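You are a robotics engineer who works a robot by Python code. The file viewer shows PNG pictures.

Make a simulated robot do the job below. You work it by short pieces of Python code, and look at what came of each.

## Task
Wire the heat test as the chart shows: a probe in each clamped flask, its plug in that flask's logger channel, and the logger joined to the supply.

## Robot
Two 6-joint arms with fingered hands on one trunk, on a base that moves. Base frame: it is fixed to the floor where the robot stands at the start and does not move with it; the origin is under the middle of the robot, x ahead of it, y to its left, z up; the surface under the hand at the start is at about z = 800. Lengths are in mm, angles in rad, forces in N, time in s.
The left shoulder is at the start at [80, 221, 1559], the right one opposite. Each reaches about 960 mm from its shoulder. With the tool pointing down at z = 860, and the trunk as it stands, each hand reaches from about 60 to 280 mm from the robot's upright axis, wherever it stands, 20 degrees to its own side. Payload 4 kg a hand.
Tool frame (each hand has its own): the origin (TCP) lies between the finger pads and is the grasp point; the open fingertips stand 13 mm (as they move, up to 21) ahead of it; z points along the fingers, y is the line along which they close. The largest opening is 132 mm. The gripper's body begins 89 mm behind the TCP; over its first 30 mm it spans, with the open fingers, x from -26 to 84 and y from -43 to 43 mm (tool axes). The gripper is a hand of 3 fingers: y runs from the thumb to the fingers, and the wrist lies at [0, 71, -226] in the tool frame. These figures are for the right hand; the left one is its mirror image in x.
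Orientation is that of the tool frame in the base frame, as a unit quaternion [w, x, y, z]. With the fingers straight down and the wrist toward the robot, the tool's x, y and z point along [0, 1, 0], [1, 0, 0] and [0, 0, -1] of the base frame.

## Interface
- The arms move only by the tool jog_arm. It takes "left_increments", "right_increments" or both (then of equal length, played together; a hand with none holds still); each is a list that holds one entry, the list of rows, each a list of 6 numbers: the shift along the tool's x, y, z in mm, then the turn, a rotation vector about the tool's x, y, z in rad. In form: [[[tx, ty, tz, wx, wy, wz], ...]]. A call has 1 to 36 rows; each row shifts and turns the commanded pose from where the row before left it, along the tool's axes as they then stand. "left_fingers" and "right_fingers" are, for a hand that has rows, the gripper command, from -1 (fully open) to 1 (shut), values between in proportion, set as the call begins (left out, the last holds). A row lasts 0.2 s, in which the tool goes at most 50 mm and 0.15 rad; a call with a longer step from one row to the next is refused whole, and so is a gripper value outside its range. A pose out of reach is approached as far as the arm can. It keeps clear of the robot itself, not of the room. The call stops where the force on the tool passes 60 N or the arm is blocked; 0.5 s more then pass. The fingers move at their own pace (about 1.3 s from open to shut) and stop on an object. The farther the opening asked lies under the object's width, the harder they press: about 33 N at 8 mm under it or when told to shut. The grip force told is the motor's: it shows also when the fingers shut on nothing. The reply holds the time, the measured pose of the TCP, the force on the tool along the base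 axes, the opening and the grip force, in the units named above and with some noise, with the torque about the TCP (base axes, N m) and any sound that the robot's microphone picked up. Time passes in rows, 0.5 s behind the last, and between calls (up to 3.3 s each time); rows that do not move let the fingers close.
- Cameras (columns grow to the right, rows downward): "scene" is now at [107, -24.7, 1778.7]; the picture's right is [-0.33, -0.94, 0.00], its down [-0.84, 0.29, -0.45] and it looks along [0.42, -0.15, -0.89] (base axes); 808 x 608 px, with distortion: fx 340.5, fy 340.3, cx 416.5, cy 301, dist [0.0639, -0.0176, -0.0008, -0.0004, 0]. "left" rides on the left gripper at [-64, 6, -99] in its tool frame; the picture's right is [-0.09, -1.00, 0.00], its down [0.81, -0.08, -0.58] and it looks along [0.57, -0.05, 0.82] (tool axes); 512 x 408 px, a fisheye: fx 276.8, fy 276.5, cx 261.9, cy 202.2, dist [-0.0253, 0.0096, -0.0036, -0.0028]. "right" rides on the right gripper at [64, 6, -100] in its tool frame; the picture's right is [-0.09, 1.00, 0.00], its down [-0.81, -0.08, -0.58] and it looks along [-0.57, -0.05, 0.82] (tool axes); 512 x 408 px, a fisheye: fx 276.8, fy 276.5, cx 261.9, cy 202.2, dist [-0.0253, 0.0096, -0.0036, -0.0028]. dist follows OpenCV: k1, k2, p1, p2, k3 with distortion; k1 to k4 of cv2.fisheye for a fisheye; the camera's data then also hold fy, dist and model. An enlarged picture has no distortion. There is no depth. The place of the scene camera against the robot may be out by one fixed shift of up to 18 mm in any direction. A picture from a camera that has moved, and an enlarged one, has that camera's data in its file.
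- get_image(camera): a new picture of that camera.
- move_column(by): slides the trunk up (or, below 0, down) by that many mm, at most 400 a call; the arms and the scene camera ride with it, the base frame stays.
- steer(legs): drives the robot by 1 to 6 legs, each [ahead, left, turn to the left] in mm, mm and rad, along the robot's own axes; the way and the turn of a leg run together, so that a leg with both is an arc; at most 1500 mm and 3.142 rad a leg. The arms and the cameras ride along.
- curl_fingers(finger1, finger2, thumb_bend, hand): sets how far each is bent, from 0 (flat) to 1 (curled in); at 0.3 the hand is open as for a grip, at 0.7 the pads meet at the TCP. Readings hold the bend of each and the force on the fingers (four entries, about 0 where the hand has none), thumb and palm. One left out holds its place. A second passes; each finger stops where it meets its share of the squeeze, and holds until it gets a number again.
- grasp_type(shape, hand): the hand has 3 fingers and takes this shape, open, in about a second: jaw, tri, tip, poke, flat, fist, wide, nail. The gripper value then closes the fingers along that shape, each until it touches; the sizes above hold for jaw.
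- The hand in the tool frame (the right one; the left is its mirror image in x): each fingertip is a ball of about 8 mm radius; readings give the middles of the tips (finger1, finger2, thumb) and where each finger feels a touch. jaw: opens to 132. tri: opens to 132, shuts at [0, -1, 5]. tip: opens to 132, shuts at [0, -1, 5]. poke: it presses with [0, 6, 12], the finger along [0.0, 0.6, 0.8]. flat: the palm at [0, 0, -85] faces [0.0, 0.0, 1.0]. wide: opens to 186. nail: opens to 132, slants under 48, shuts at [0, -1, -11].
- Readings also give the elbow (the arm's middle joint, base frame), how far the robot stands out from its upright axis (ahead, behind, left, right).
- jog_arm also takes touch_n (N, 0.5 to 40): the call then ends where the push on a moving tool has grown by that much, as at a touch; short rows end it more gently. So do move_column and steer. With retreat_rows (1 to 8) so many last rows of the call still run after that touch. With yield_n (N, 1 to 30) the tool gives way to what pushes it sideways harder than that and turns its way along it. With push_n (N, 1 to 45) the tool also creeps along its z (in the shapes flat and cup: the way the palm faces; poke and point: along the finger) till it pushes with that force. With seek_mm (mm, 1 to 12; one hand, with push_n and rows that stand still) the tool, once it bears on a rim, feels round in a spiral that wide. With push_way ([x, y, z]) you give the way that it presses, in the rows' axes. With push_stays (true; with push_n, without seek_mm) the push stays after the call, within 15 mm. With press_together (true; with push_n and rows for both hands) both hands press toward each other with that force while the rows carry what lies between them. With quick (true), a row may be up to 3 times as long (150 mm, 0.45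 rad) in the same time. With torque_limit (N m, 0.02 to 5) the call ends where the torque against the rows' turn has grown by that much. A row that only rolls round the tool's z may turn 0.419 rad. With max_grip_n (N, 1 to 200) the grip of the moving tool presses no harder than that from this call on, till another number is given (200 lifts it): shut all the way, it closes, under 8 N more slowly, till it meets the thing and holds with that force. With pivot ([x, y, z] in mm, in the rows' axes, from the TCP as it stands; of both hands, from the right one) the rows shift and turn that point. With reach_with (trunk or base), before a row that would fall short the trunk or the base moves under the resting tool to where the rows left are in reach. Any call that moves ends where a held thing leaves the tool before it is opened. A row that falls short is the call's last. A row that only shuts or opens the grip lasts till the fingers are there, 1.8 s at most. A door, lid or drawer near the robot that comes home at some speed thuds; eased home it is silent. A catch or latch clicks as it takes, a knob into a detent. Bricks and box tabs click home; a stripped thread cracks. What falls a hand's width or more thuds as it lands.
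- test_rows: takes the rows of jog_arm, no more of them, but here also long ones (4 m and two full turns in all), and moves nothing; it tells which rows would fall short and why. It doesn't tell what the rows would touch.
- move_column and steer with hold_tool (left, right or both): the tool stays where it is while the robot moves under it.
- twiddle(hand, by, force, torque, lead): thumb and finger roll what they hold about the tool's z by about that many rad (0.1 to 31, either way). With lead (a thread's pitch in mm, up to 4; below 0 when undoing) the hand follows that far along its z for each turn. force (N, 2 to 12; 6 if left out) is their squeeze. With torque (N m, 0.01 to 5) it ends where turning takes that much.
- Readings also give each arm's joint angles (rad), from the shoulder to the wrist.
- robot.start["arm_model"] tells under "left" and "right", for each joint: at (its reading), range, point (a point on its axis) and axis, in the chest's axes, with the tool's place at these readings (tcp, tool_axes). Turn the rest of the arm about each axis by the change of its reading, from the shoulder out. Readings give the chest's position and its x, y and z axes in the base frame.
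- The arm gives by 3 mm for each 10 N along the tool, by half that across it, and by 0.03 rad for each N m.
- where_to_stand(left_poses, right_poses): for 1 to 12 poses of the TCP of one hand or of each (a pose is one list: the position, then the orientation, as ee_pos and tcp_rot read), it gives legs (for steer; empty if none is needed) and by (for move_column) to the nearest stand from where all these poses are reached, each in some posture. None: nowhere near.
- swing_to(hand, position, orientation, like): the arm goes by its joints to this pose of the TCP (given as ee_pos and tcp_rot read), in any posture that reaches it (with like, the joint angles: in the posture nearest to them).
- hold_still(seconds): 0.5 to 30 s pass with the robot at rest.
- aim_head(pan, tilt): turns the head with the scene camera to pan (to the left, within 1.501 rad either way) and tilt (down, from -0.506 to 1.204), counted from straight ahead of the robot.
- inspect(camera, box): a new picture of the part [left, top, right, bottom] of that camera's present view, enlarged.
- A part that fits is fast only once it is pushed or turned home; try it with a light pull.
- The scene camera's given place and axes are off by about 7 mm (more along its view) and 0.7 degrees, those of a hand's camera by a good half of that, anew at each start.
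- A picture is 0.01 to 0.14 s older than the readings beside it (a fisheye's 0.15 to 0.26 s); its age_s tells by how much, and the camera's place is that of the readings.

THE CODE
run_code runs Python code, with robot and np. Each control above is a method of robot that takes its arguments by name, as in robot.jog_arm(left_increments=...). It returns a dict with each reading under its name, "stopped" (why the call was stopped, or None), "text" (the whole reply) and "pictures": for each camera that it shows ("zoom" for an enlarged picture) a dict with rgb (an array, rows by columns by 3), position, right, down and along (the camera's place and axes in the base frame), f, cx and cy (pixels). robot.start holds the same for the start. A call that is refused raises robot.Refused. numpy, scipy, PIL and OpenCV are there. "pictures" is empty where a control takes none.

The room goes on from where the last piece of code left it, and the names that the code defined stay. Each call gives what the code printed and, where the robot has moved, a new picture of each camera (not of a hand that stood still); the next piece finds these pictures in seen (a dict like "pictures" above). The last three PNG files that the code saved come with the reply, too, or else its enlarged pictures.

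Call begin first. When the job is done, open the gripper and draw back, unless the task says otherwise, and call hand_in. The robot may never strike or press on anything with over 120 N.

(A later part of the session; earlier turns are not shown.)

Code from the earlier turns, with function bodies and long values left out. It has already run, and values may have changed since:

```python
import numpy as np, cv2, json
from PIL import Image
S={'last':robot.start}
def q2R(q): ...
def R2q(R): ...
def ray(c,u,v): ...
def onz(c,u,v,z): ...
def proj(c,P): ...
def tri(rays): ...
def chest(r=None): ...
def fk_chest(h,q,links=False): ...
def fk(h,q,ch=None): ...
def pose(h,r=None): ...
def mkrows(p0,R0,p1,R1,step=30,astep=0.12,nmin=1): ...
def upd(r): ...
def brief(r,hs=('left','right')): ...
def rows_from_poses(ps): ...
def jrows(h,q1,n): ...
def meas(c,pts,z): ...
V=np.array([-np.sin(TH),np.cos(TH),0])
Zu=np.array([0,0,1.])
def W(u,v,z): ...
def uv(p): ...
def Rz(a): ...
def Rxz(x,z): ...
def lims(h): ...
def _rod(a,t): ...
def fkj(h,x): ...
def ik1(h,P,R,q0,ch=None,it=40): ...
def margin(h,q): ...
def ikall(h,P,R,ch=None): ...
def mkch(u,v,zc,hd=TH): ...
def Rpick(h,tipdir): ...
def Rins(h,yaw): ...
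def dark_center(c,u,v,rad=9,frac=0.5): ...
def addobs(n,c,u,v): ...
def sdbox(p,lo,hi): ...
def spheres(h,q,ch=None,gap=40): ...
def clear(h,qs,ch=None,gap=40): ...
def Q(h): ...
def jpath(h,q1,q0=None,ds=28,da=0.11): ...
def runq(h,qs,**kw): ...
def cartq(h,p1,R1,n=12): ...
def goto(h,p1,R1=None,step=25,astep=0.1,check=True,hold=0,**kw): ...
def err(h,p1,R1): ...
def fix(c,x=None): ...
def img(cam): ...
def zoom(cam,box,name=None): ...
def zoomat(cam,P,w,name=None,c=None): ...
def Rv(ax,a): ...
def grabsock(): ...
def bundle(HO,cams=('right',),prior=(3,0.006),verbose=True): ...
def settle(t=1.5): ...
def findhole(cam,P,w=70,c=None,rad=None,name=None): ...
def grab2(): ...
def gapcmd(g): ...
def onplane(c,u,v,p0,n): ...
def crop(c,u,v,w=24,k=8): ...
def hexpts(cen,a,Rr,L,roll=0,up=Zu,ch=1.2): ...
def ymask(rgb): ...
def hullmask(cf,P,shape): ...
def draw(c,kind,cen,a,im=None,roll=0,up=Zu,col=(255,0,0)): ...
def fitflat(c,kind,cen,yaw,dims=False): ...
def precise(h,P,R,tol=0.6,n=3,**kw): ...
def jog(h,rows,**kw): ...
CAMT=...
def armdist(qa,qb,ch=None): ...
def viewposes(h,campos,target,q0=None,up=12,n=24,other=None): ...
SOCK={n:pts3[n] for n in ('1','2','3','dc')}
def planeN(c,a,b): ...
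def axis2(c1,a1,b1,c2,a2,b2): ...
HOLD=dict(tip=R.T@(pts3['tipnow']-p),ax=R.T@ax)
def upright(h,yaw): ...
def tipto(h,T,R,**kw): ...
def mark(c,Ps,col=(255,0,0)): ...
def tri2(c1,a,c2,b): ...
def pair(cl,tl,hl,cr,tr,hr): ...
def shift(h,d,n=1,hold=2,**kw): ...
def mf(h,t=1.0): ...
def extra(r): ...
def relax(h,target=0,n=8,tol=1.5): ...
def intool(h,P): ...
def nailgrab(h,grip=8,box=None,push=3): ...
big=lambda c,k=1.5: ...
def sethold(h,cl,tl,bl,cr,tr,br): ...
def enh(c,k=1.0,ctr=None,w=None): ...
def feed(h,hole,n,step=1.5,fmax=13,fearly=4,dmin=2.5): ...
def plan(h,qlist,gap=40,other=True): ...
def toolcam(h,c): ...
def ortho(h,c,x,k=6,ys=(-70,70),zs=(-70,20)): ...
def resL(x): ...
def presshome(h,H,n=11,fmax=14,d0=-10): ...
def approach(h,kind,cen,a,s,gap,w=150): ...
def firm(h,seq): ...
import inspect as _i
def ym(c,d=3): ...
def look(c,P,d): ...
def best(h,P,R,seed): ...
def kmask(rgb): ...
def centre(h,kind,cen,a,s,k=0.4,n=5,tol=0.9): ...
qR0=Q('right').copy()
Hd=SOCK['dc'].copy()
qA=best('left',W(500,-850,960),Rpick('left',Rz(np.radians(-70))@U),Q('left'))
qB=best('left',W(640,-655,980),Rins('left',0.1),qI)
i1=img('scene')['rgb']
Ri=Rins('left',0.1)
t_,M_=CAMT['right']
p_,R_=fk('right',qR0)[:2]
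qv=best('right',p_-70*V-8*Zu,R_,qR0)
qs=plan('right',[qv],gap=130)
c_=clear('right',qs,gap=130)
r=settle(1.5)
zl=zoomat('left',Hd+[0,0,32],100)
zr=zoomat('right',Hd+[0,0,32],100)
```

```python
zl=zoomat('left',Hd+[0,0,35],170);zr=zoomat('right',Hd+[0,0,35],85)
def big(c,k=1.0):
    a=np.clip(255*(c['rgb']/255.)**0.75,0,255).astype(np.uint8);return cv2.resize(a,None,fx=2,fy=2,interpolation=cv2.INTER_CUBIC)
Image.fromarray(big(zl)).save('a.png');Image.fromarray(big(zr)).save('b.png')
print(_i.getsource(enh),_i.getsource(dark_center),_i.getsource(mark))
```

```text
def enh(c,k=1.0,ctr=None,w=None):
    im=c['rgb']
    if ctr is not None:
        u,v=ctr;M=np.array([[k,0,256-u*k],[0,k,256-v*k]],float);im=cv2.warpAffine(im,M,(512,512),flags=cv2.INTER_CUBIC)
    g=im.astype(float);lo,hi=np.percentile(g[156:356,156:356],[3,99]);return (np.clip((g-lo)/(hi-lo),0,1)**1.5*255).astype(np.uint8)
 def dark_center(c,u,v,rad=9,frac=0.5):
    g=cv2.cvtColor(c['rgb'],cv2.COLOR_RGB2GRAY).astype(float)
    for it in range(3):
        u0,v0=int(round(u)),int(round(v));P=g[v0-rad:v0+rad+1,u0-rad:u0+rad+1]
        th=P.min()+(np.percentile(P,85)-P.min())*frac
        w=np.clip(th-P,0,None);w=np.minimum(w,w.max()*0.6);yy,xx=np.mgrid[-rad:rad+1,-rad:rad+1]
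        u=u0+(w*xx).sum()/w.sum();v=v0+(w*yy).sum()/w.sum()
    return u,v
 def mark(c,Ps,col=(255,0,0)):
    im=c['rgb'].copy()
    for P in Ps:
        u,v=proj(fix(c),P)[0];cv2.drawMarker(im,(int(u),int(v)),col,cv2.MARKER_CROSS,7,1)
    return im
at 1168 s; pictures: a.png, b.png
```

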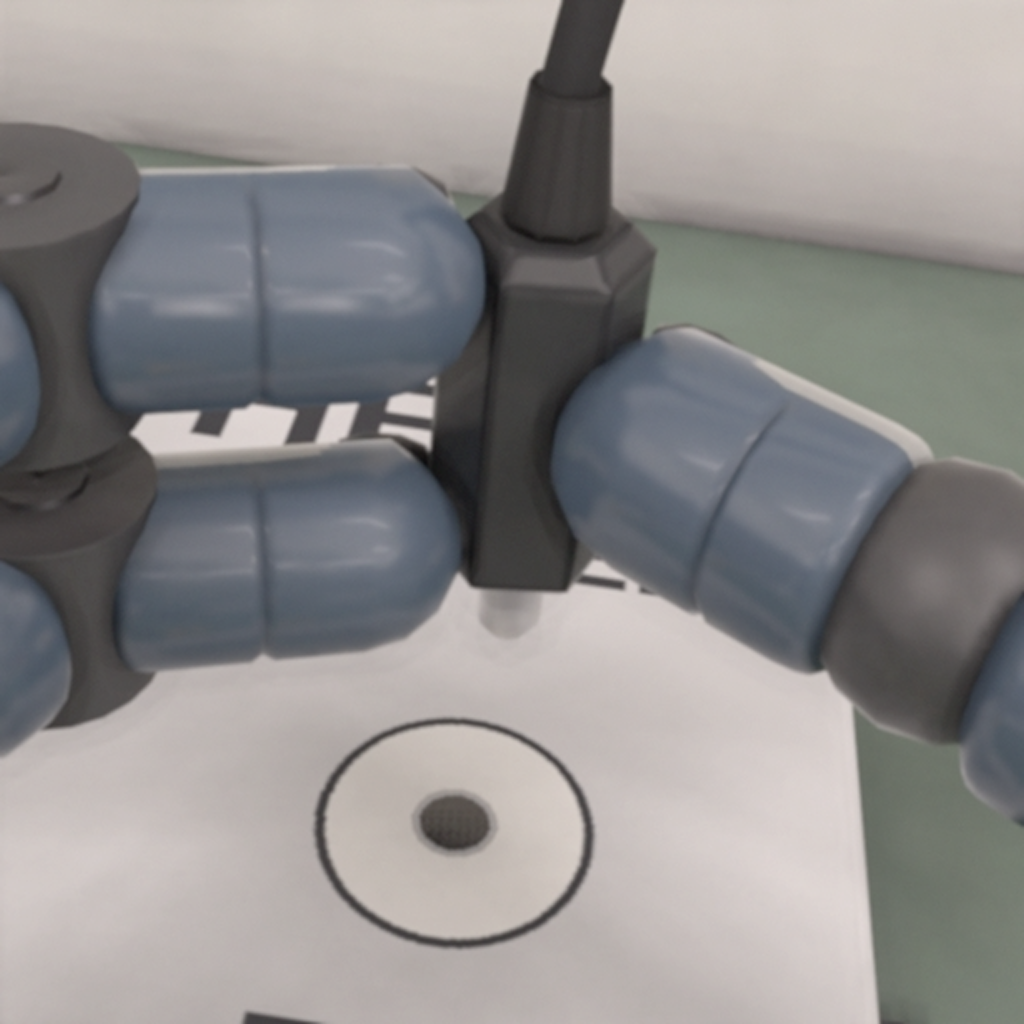

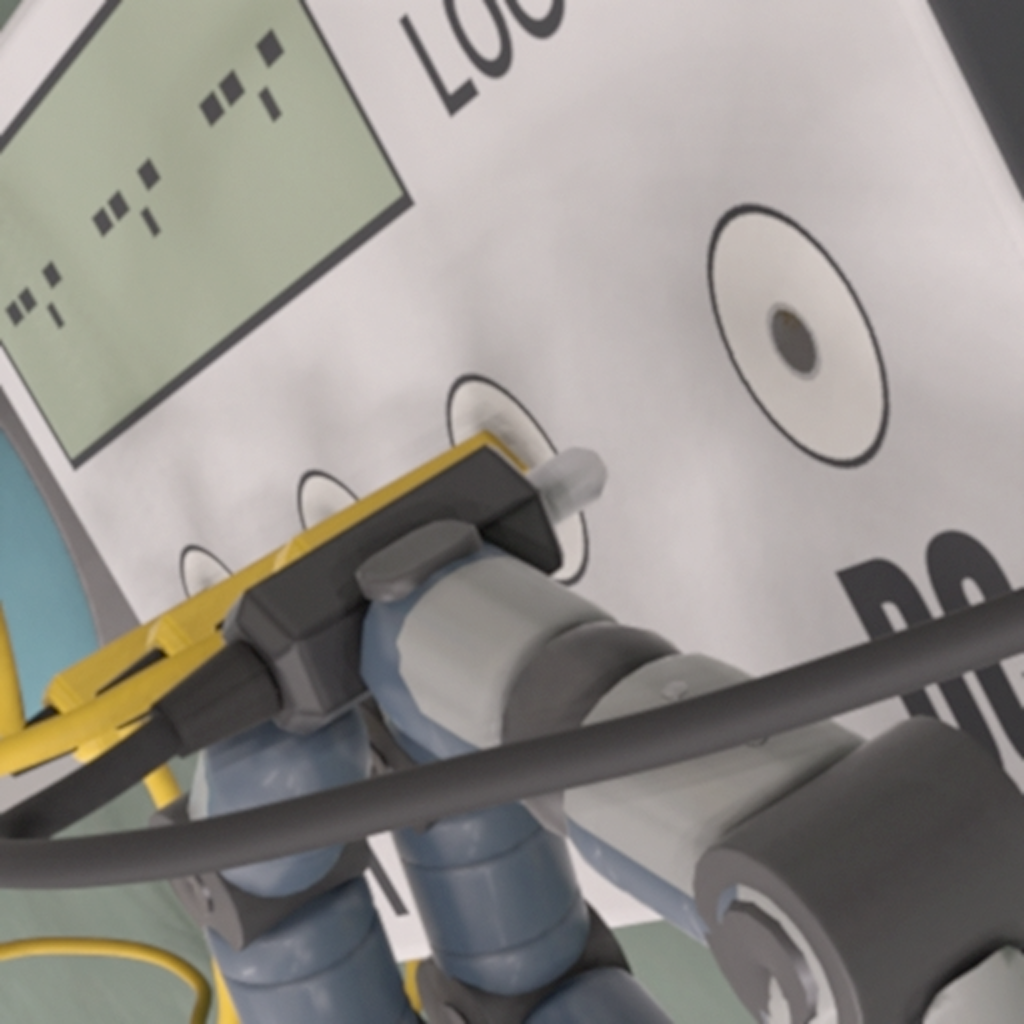

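```python
h2=lambda x,y:(x/2,y/2)
sethold('left',zl,h2(508,630),h2(571,88),zr,h2(598,466),h2(168,727))
T,Hd=pair(zl,h2(508,630),h2(455,822),zr,h2(598,466),h2(795,342))
Ri=upright('left',0.1);print(np.round([uv(Ri[:,i]) for i in range(3)],3))
r=tipto('left',Hd+[0,0,7],Ri,step=4);r=settle(1.5)
def both(P,wl=110,wr=60):
    global zl,zr
    zl=zoomat('left',P,wl);zr=zoomat('right',P,wr)
    Image.fromarray(big(zl)).save('a.png');Image.fromarray(big(zr)).save('b.png')
both(Hd+[0,0,8]);p,R=pose('left');print(uv(p+R@HOLD['tip']-Hd))
```

```text
tip [28.78  0.02 -5.89] [1.8 1.8] back [-20.66  -0.03  -5.3 ] [1.7 1.7] ax [100.    -0.24  -0.18] len 49.43761711668877
tip [ 712.92 -642.12  877.62] [1.8 1.8] hole [ 713.21 -639.52  851.59] [1.5 1.5] tip-hole [-0.28 -2.59 26.03]
[[ 0.    0.   -1.  ]
 [-0.1   0.99  0.  ]
 [ 0.99  0.1   0.  ]]
[-0.44 -0.64  7.84]
at 1172 s; pictures: scene, left, a.png, b.png
```

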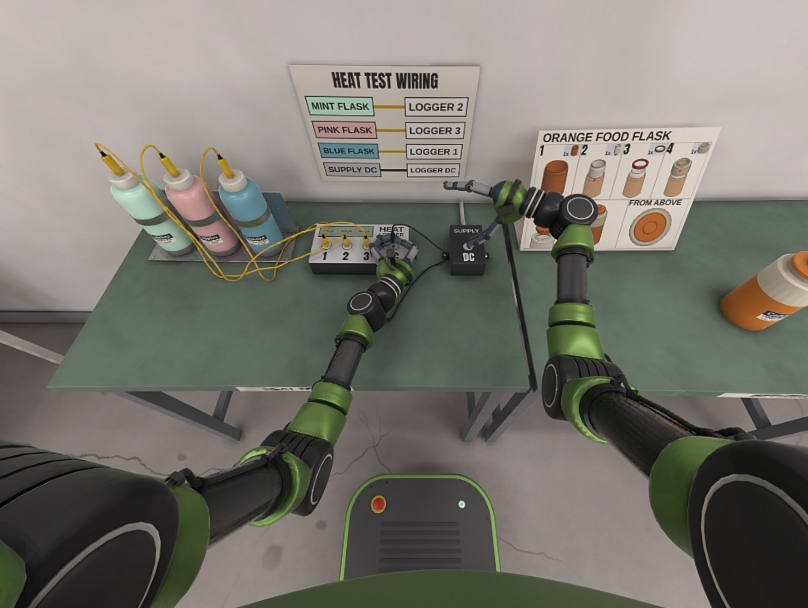

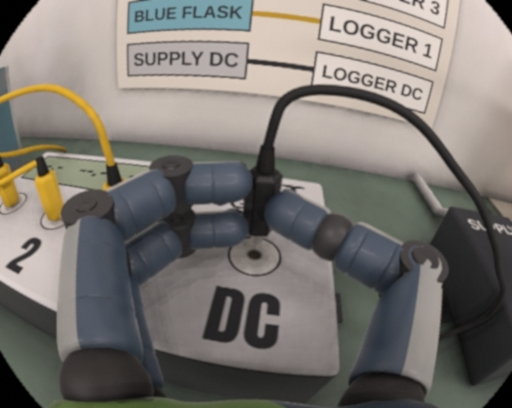

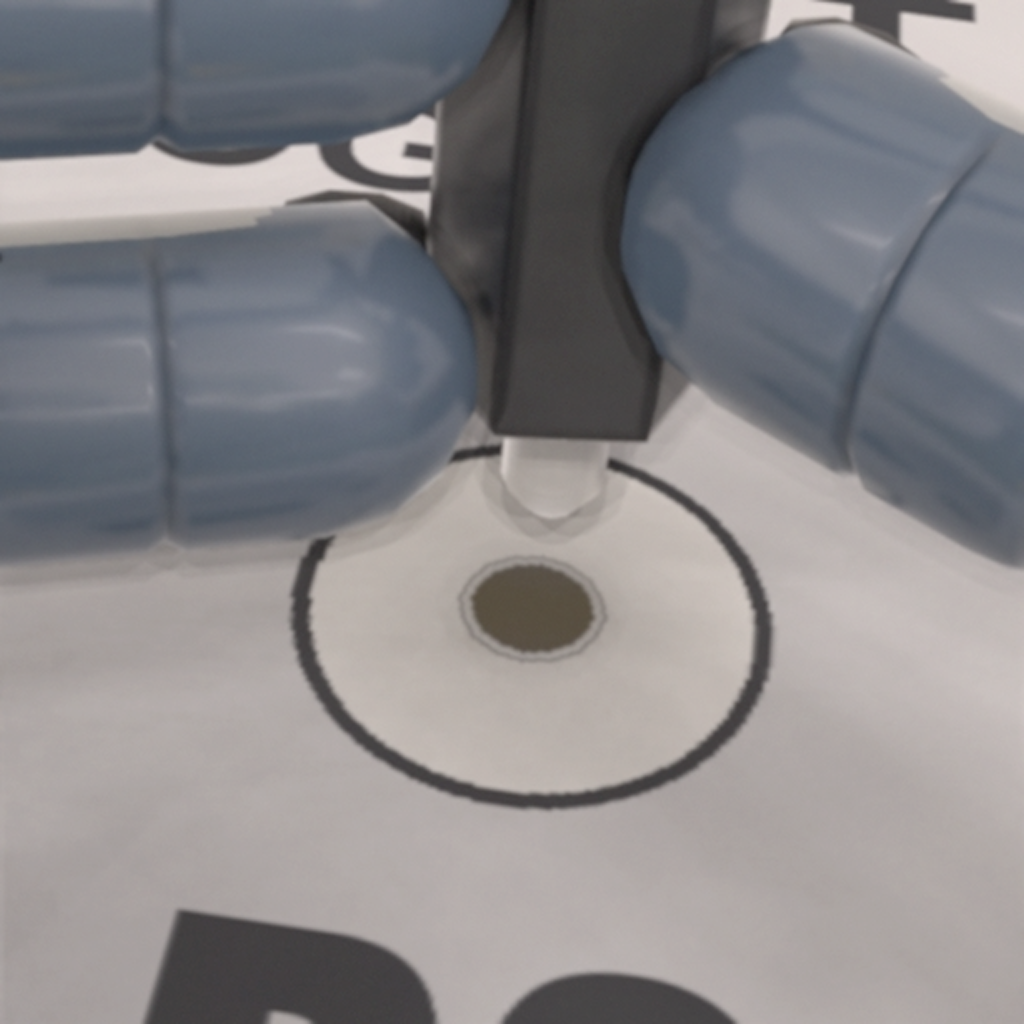

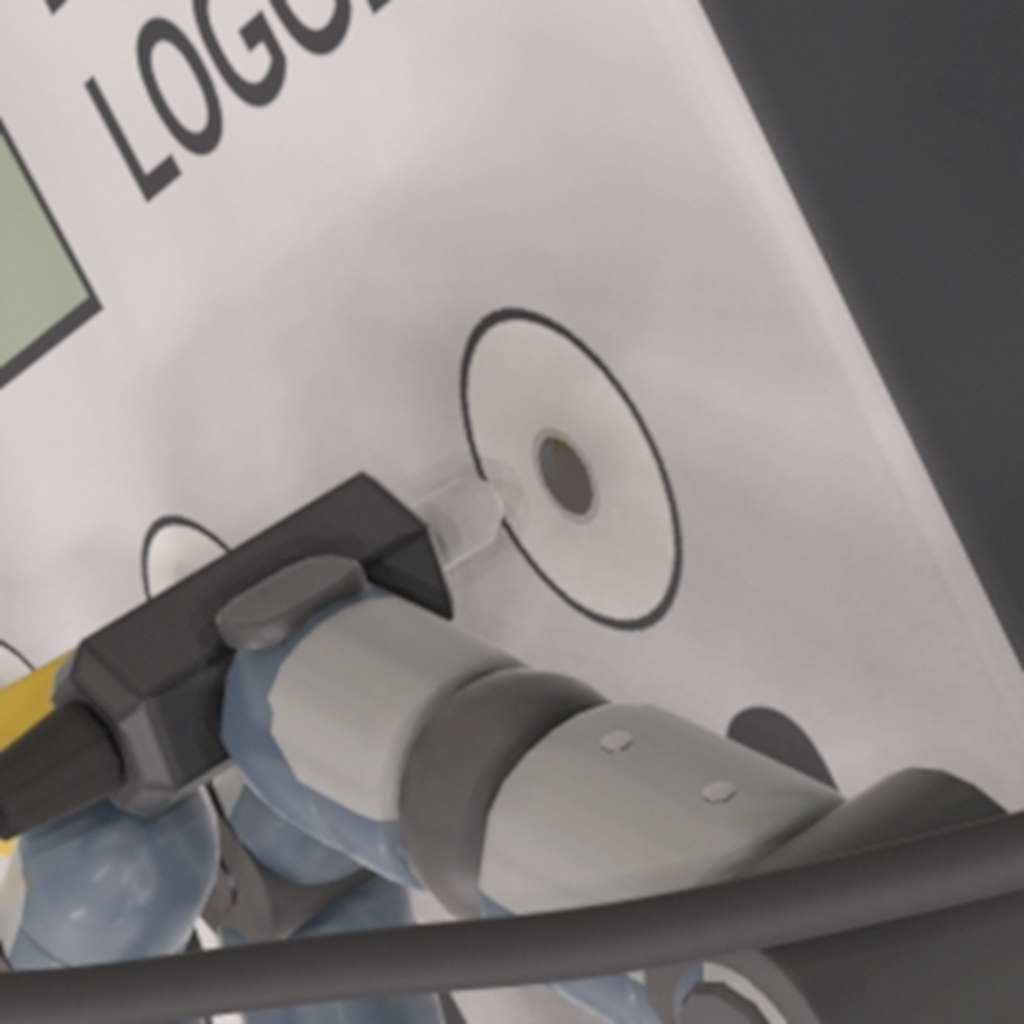

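```python
T,Hm=pair(zl,h2(551,508),h2(533,608),zr,h2(494,503),h2(566,476))
p,R=pose('left');Hd=p+R@HOLD['tip']-(T-Hm);print(uv(Hd))
r=tipto('left',Hd+[0,0,2.8],Ri,step=2,n=2);r=settle(1.5)
both(Hd+[0,0,5],90,45);p,R=pose('left');print(uv(p+R@HOLD['tip']-Hd),r['left_mean force'])
```

```text
tip [ 714.69 -640.94  859.31] [1.4 1.4] hole [ 713.66 -640.68  852.5 ] [1.3 1.3] tip-hole [ 1.04 -0.27  6.81]
[ 711.73 -639.9   852.62]
[-0.03  0.4   3.36] [-0.2, 0.03, -0.15]
at 1176 s; pictures: scene, a.png, b.png
```

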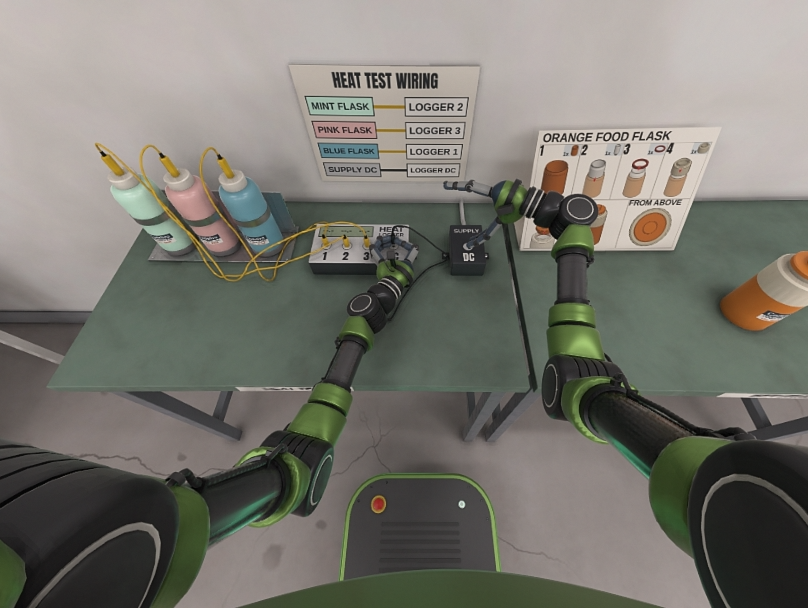

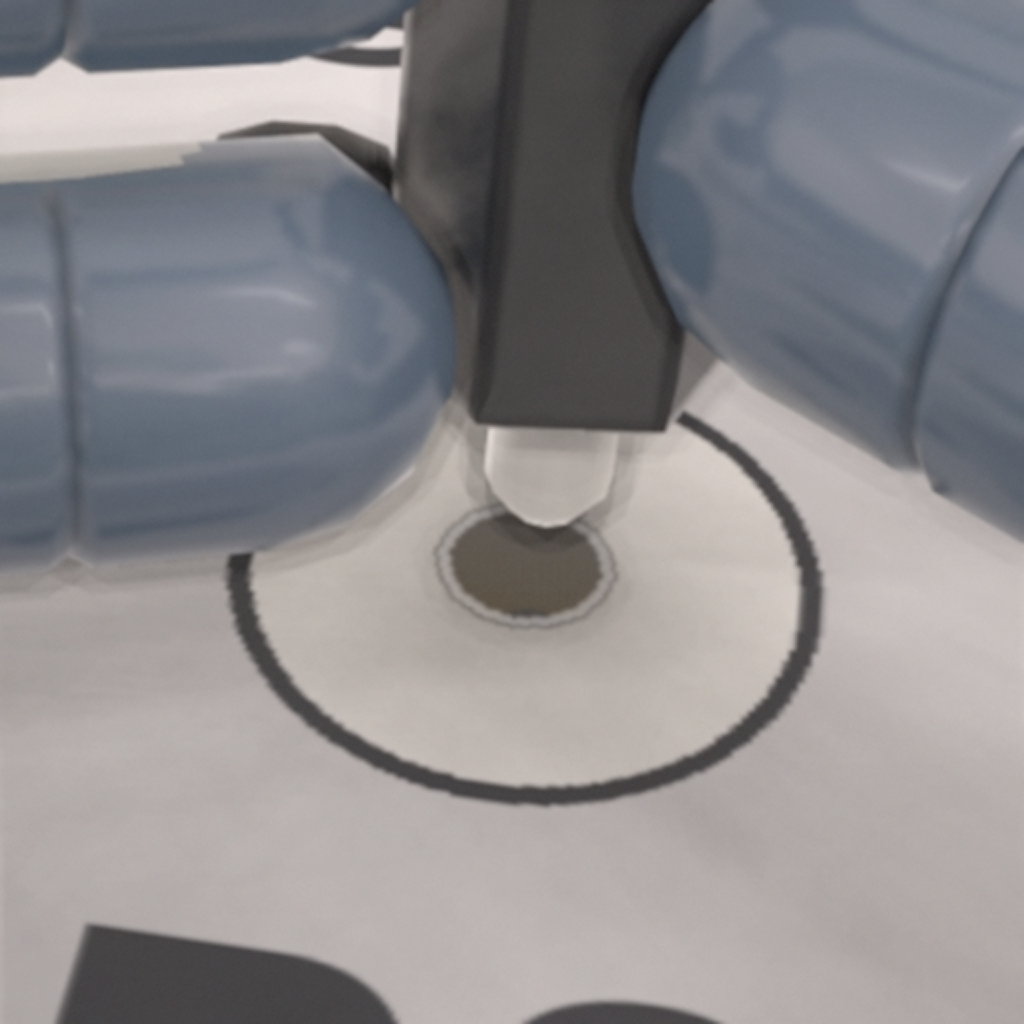

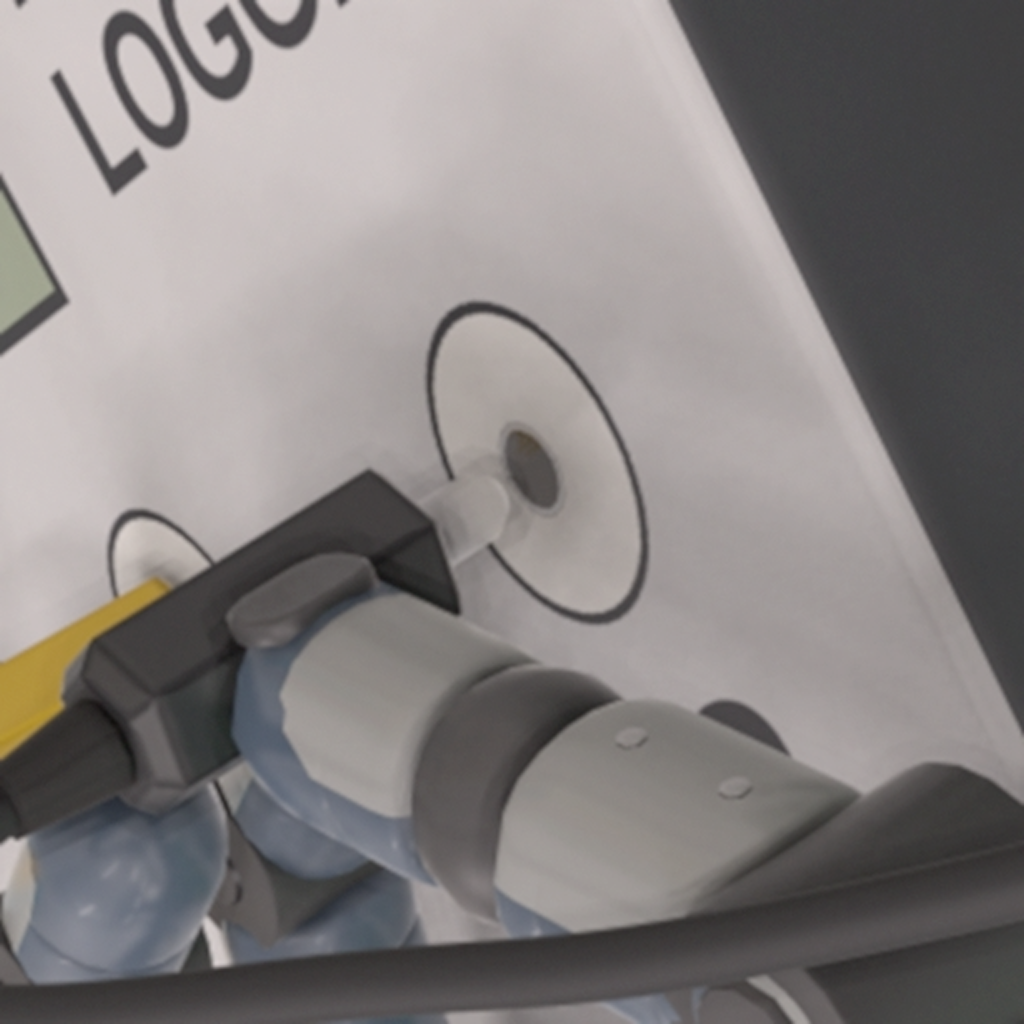

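```python
T,Hm=pair(zl,h2(548,513),h2(527,565),zr,h2(500,500),h2(531,469))
p,R=pose('left');Hd=p+R@HOLD['tip']-(T-Hm);print(uv(Hd))
d=T-Hm;d[2]=0
if np.linalg.norm(d)>0.5: r=shift('left',-d*0.7+[0,0,-1],1)
feed('left',Hd,16,step=1.3,fmax=11.5)
r=settle(0.5);both(Hd+[0,0,10],130,60);print(uv(pose('left')[0]-Hd))
```

```text
tip [ 713.24 -640.72  856.69] [0.9 0.9] hole [ 714.05 -640.05  852.6 ] [0.8 0.8] tip-hole [-0.81 -0.67  4.08]
[ 712.51 -638.84  851.91]
tip [-1.12 -0.03  4.08] F [-0.21 -0.09  0.09] gap 6.8 [5.0, 5.7, 0.0, 0.0, 10.5, 0.0] []
tip [-0.47 -1.52  1.68] F [ 0.3   0.07 -0.01] gap 6.8 [5.1, 5.7, 0.0, 0.0, 10.5, 0.0] []
tip [-0.59 -0.64 -0.12] F [-0.48  0.06 -0.24] gap 6.8 [5.0, 5.8, 0.0, 0.0, 10.6, 0.1] []
tip [-1.33  0.58 -1.12] F [0.33 1.2  1.46] gap 6.7 [4.8, 6.7, 0.1, 0.1, 9.3, 0.0] []
tip [-1.03 -0.25 -2.11] F [0.09 2.2  2.86] gap 6.7 [4.9, 6.4, 0.0, 0.0, 9.4, 0.0] []
tip [-1.13 -0.53 -2.41] F [-0.36  1.7   2.97] gap 6.8 [5.7, 5.8, 0.1, 0.1, 9.7, 0.1] []
tip [-1.31  0.12 -2.81] F [-0.02  1.18  3.06] gap 6.8 [4.9, 5.7, 0.0, 0.0, 9.1, 0.0] []
tip [ 0.1  -1.12 -3.52] F [-0.4   1.82  5.05] gap 6.8 [5.0, 5.9, 0.0, 0.0, 9.2, 0.0] []
tip [ 0.13 -1.46 -3.43] F [-0.73  0.91  6.02] gap 6.8 [5.0, 6.2, 0.0, 0.1, 9.6, 0.0] []
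tip [-0.05 -0.88 -5.52] F [0.2  2.25 8.14] gap 6.9 [5.1, 7.9, 0.1, 0.0, 8.9, 0.0] []
tip [-0.15 -0.88 -5.62] F [0.41 1.37 8.91] gap 6.9 [5.1, 7.9, 0.0, 0.0, 9.0, 0.0] []
tip [-0.45 -0.96 -6.03] F [-1.36  1.41 10.86] gap 6.8 [4.6, 9.5, 0.1, 0.0, 8.9, 0.0] []
tip [-0.42 -1.   -6.52] F [-0.34  1.63 13.19] gap 6.8 [4.7, 11.2, 0.1, 0.0, 8.8, 0.0] []
[ 5.27 -0.78 22.29]
at 1192 s; pictures: scene, left, a.png, b.png
```

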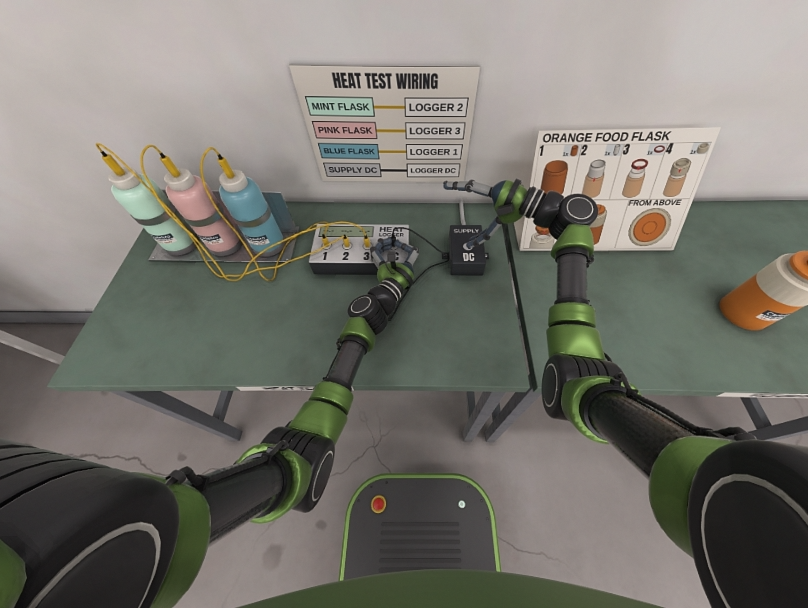

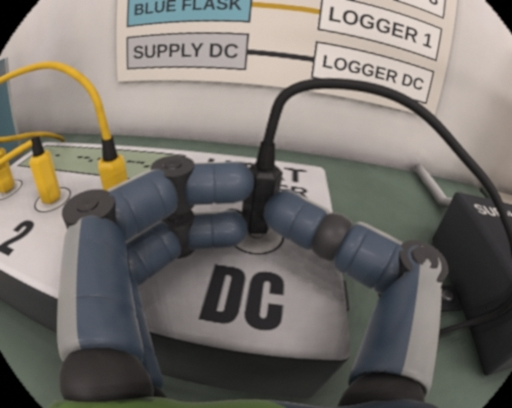

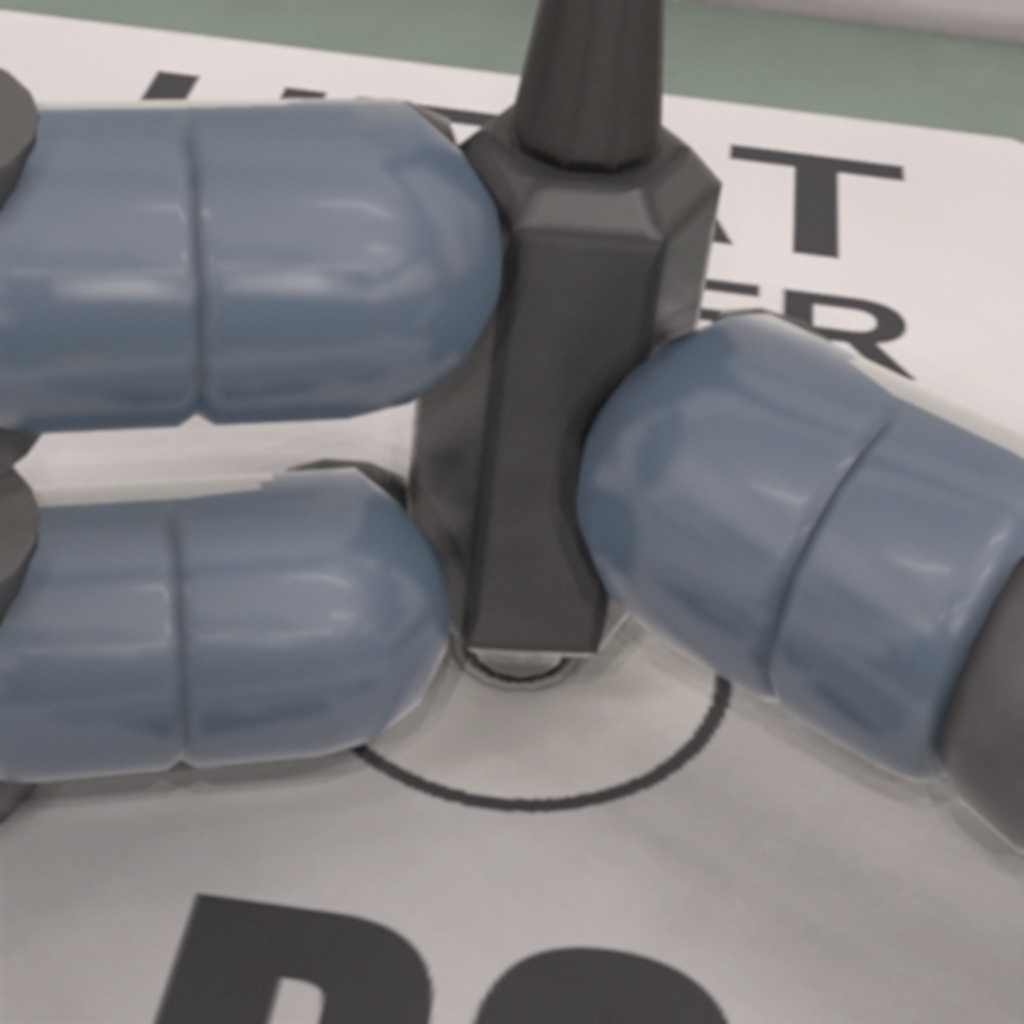

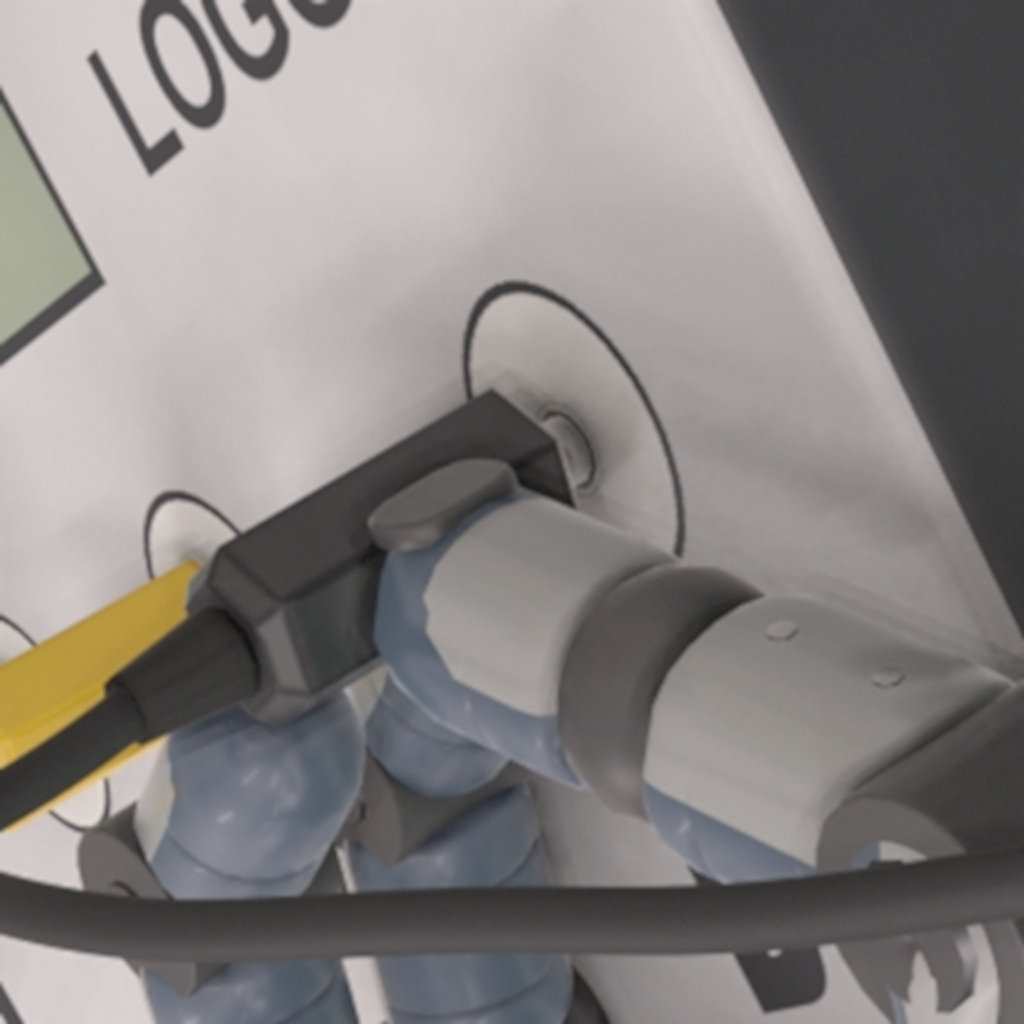

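```python
F=relax('left',2)
z1=zoomat('left',Hd+[0,0,15],150);y1=zoomat('right',Hd+[0,0,15],70)
r=jog('left',[[0]*6]*6,left_fingers=gapcmd(15));r=settle(1.5);print(r['left_finger_gap'],r['left_finger forces'],r['left_mean force'],extra(r),uv(pose('left')[0]-Hd))
z2=zoomat('left',Hd+[0,0,15],150);y2=zoomat('right',Hd+[0,0,15],70)
Image.fromarray(np.vstack([np.hstack([z1['rgb'],z2['rgb']]),np.hstack([y1['rgb'],y2['rgb']])])).save('a.png')
```

```text
relax F [-0.31  0.01  2.7 ] [ 717.78 -639.62  874.5 ]
14.6 [0.0, 3.0, 0.0, 0.0, 0.1, 0.1] [0.4, -0.42, 2.91] [] [ 5.18 -0.43 22.59]
at 1202 s; pictures: scene, left, a.png
```

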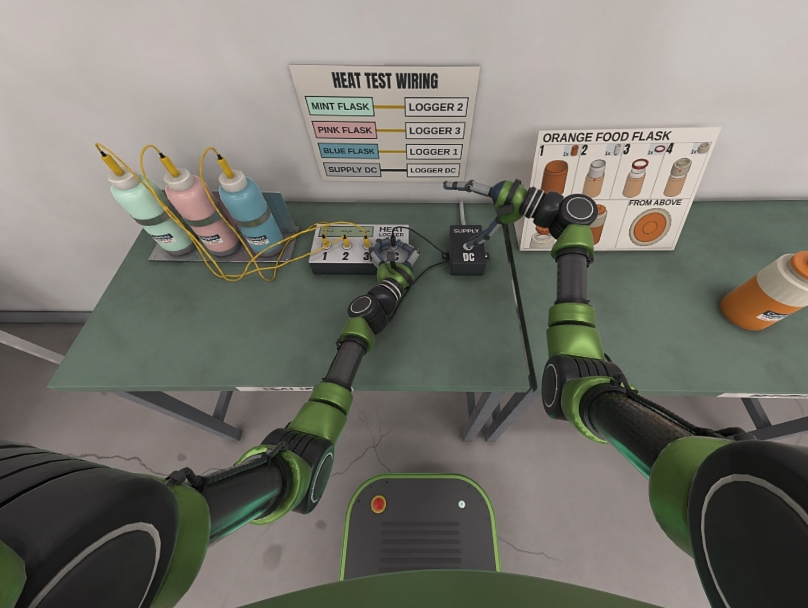

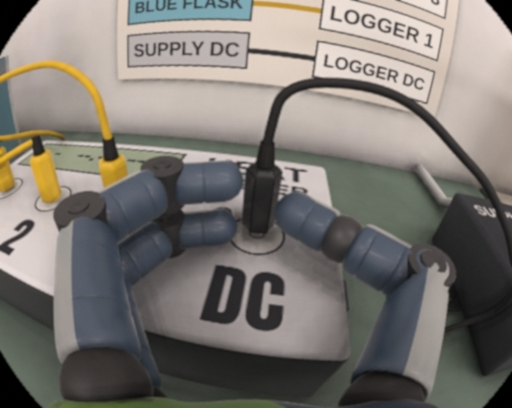

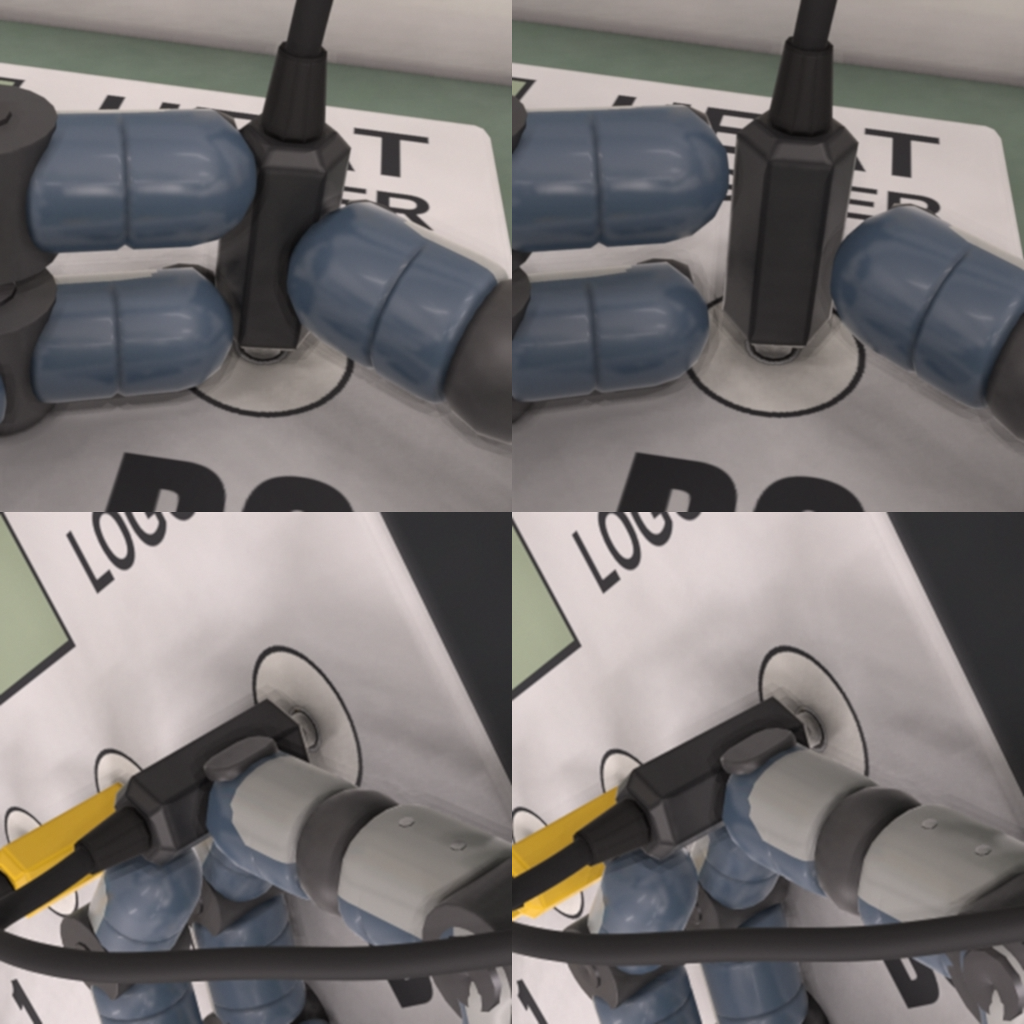

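```python
Hd[2]=854.4
r=jog('left',[[0]*6]*5,left_fingers=gapcmd(21))
p,R=pose('left');P=Hd+Ri[:,2]*7+[0,0,27.2]
r=precise('left',P,Ri,step=2.5,n=2);r=settle(1.5);print(uv(pose('left')[0]-Hd),r['left_finger_gap'],r['left_finger forces'],r['left_fingertips'])
z2=zoomat('left',Hd+[0,0,15],150);y2=zoomat('right',Hd+[0,0,15],70)
Image.fromarray(np.hstack([z2['rgb'],y2['rgb']])).save('a.png')
```

```text
[ 6.96 -0.21 26.4 ] 20.4 [0.0, 0.0, 0.1, 0.0, 0.0, 0.1] [[-12.6, 18.3, -11.2], [11.3, 18.6, -11.1], [0.1, -19.3, -12.6]]
at 1206 s; pictures: scene, left, a.png
```

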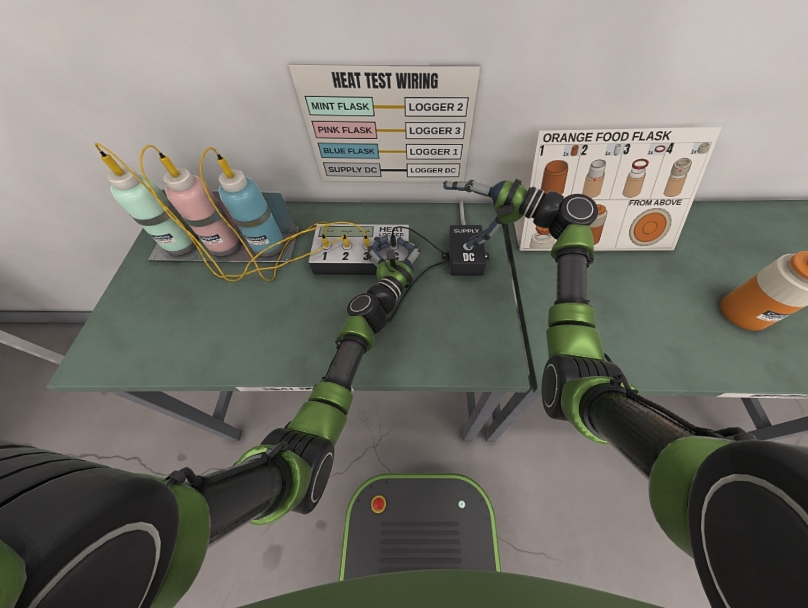

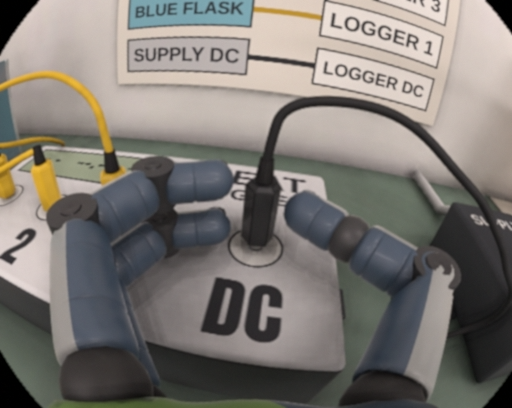

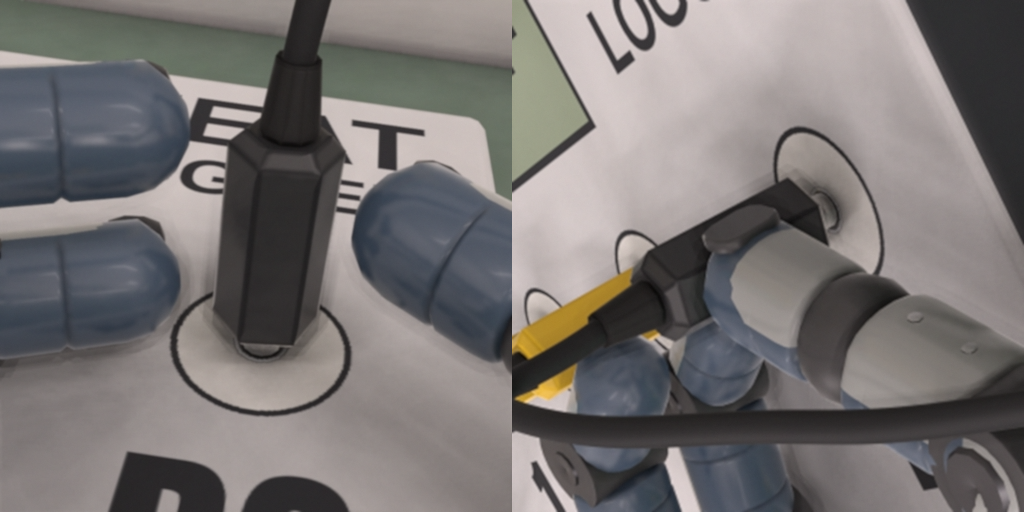

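```python
presshome('left',Hd,n=12,fmax=14,d0=-6)
```

```text
[ 0.13 -0.49  0.54] 6.2 [[-12.0, 12.6, -11.4], [11.8, 11.9, -11.4], [-0.2, -10.8, -13.3]] [6.5, 5.7, 0.0, 0.0, 12.1, 0.1]
tip [-0.19  0.07 -5.9 ] F [-0.24 -0.08  0.98] gap 5.8 [6.9, 6.1, 0.0, 0.0, 13.1, 0.0] []
tip [ 0.53  0.2  -6.11] F [-1.73  0.2   4.74] gap 5.8 [7.4, 7.0, 0.0, 0.1, 14.2, 0.0] []
tip [ 0.29  0.76 -5.71] F [-1.72 -0.34  6.03] gap 5.8 [6.9, 7.0, 0.0, 0.0, 13.8, 0.1] []
tip [-0.3   0.17 -5.82] F [-1.58  0.23  7.02] gap 5.8 [7.4, 7.0, 0.0, 0.0, 13.5, 0.0] []
tip [-0.24  0.36 -5.92] F [-1.35  0.66  9.12] gap 6.4 [7.8, 7.1, 0.1, 0.0, 13.7, 0.1] []
tip [-0.91 -0.04 -8.12] F [-0.85  1.68  9.82] gap 6.4 [7.9, 8.2, 0.1, 0.0, 13.5, 0.0] []
tip [ -0.86  -0.5  -10.44] F [-0.59  1.71  7.54] gap 6.1 [6.6, 8.7, 0.1, 0.0, 12.3, 0.0] []
tip [ -0.12  -0.75 -11.62] F [-1.51  2.49  9.1 ] gap 6.1 [6.8, 10.0, 0.0, 0.0, 12.5, 0.0] ['heard: snap']
tip [ -0.5   -0.64 -11.72] F [-2.24  1.77 10.43] gap 6.5 [6.9, 11.3, 0.0, 0.1, 13.0, 0.1] []
tip [ -0.41  -0.52 -12.11] F [-3.14  1.37 13.57] gap 6.6 [7.1, 12.7, 0.0, 0.0, 13.1, 0.0] []
tip [ -0.43  -0.52 -12.11] F [-1.54  1.44 13.32] gap 6.7 [6.9, 13.6, 0.0, 0.0, 13.0, 0.1] []
tip [  0.69  -0.84 -13.58] F [-4.35  1.28 18.51] gap 7.1 [7.2, 16.2, 0.0, 0.0, 11.1, 0.0] []
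[ 7.63 -1.61 18.9 ]
at 1225 s; pictures: scene, left, a.png
```

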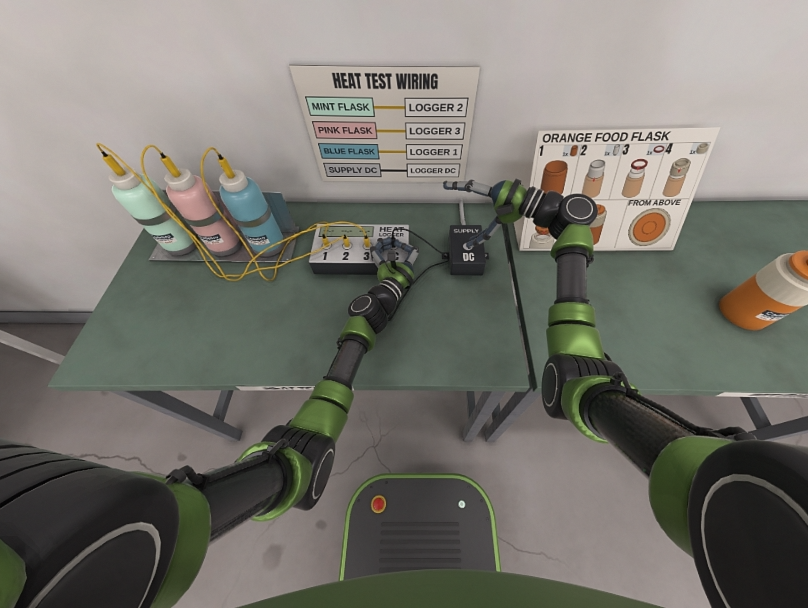

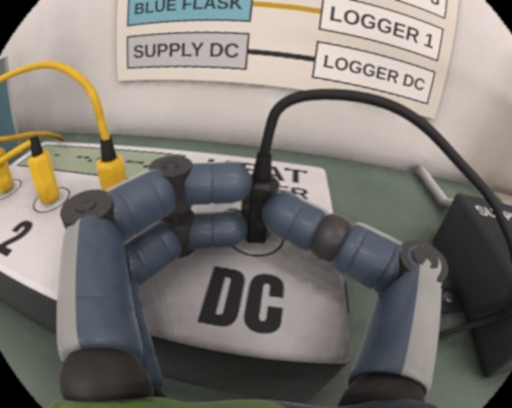

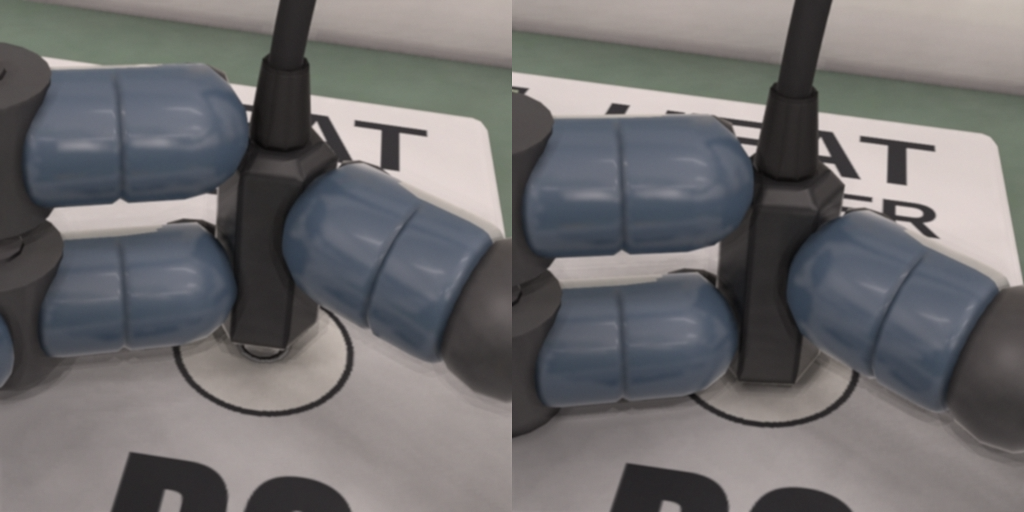

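```python
F=relax('left',0.5)
for i in range(4):
    shift('left',[0,0,1.0],1,hold=0);F=mf('left',0.6);r=S['last'];print(F,r['left_finger_gap'],uv(pose('left')[0]-Hd),extra(r))
    if F[2]<-2 or r['left_finger_gap']<4: break
r=jog('left',[[0]*6]*6,left_fingers=gapcmd(24));r=settle(1.0);print(r['left_finger_gap'],extra(r))
p,R=pose('left');r=goto('left',np.r_[p[:2],880],R,step=3)
r=jog('left',[[0,0,-7,0,0,0]]*10,touch_n=5);print(r['stopped'],extra(r));r=settle(1.5)
z2=zoomat('left',Hd+[0,0,15],90);z3=zoomat('left',SOCK['3']+[0,0,15],90);y2=zoomat('right',Hd+[0,0,15],50)
Image.fromarray(np.hstack([z3['rgb'],z2['rgb'],y2['rgb']])).save('a.png')
```

```text
relax F [ 0.26 -2.93 -0.08] [ 718.49 -638.49  873.5 ]
[ 0.22 -1.77 -0.54] 5.4 [ 7.43 -0.06 22.2 ] []
[ 0.17 -0.78 -0.33] 5.4 [ 7.59  0.1  22.7 ] []
[-0.12 -0.64  0.06] 3.8 [ 6.11  0.09 25.4 ] []
23.9 []
None []
at 1246 s; pictures: scene, left, a.png
```

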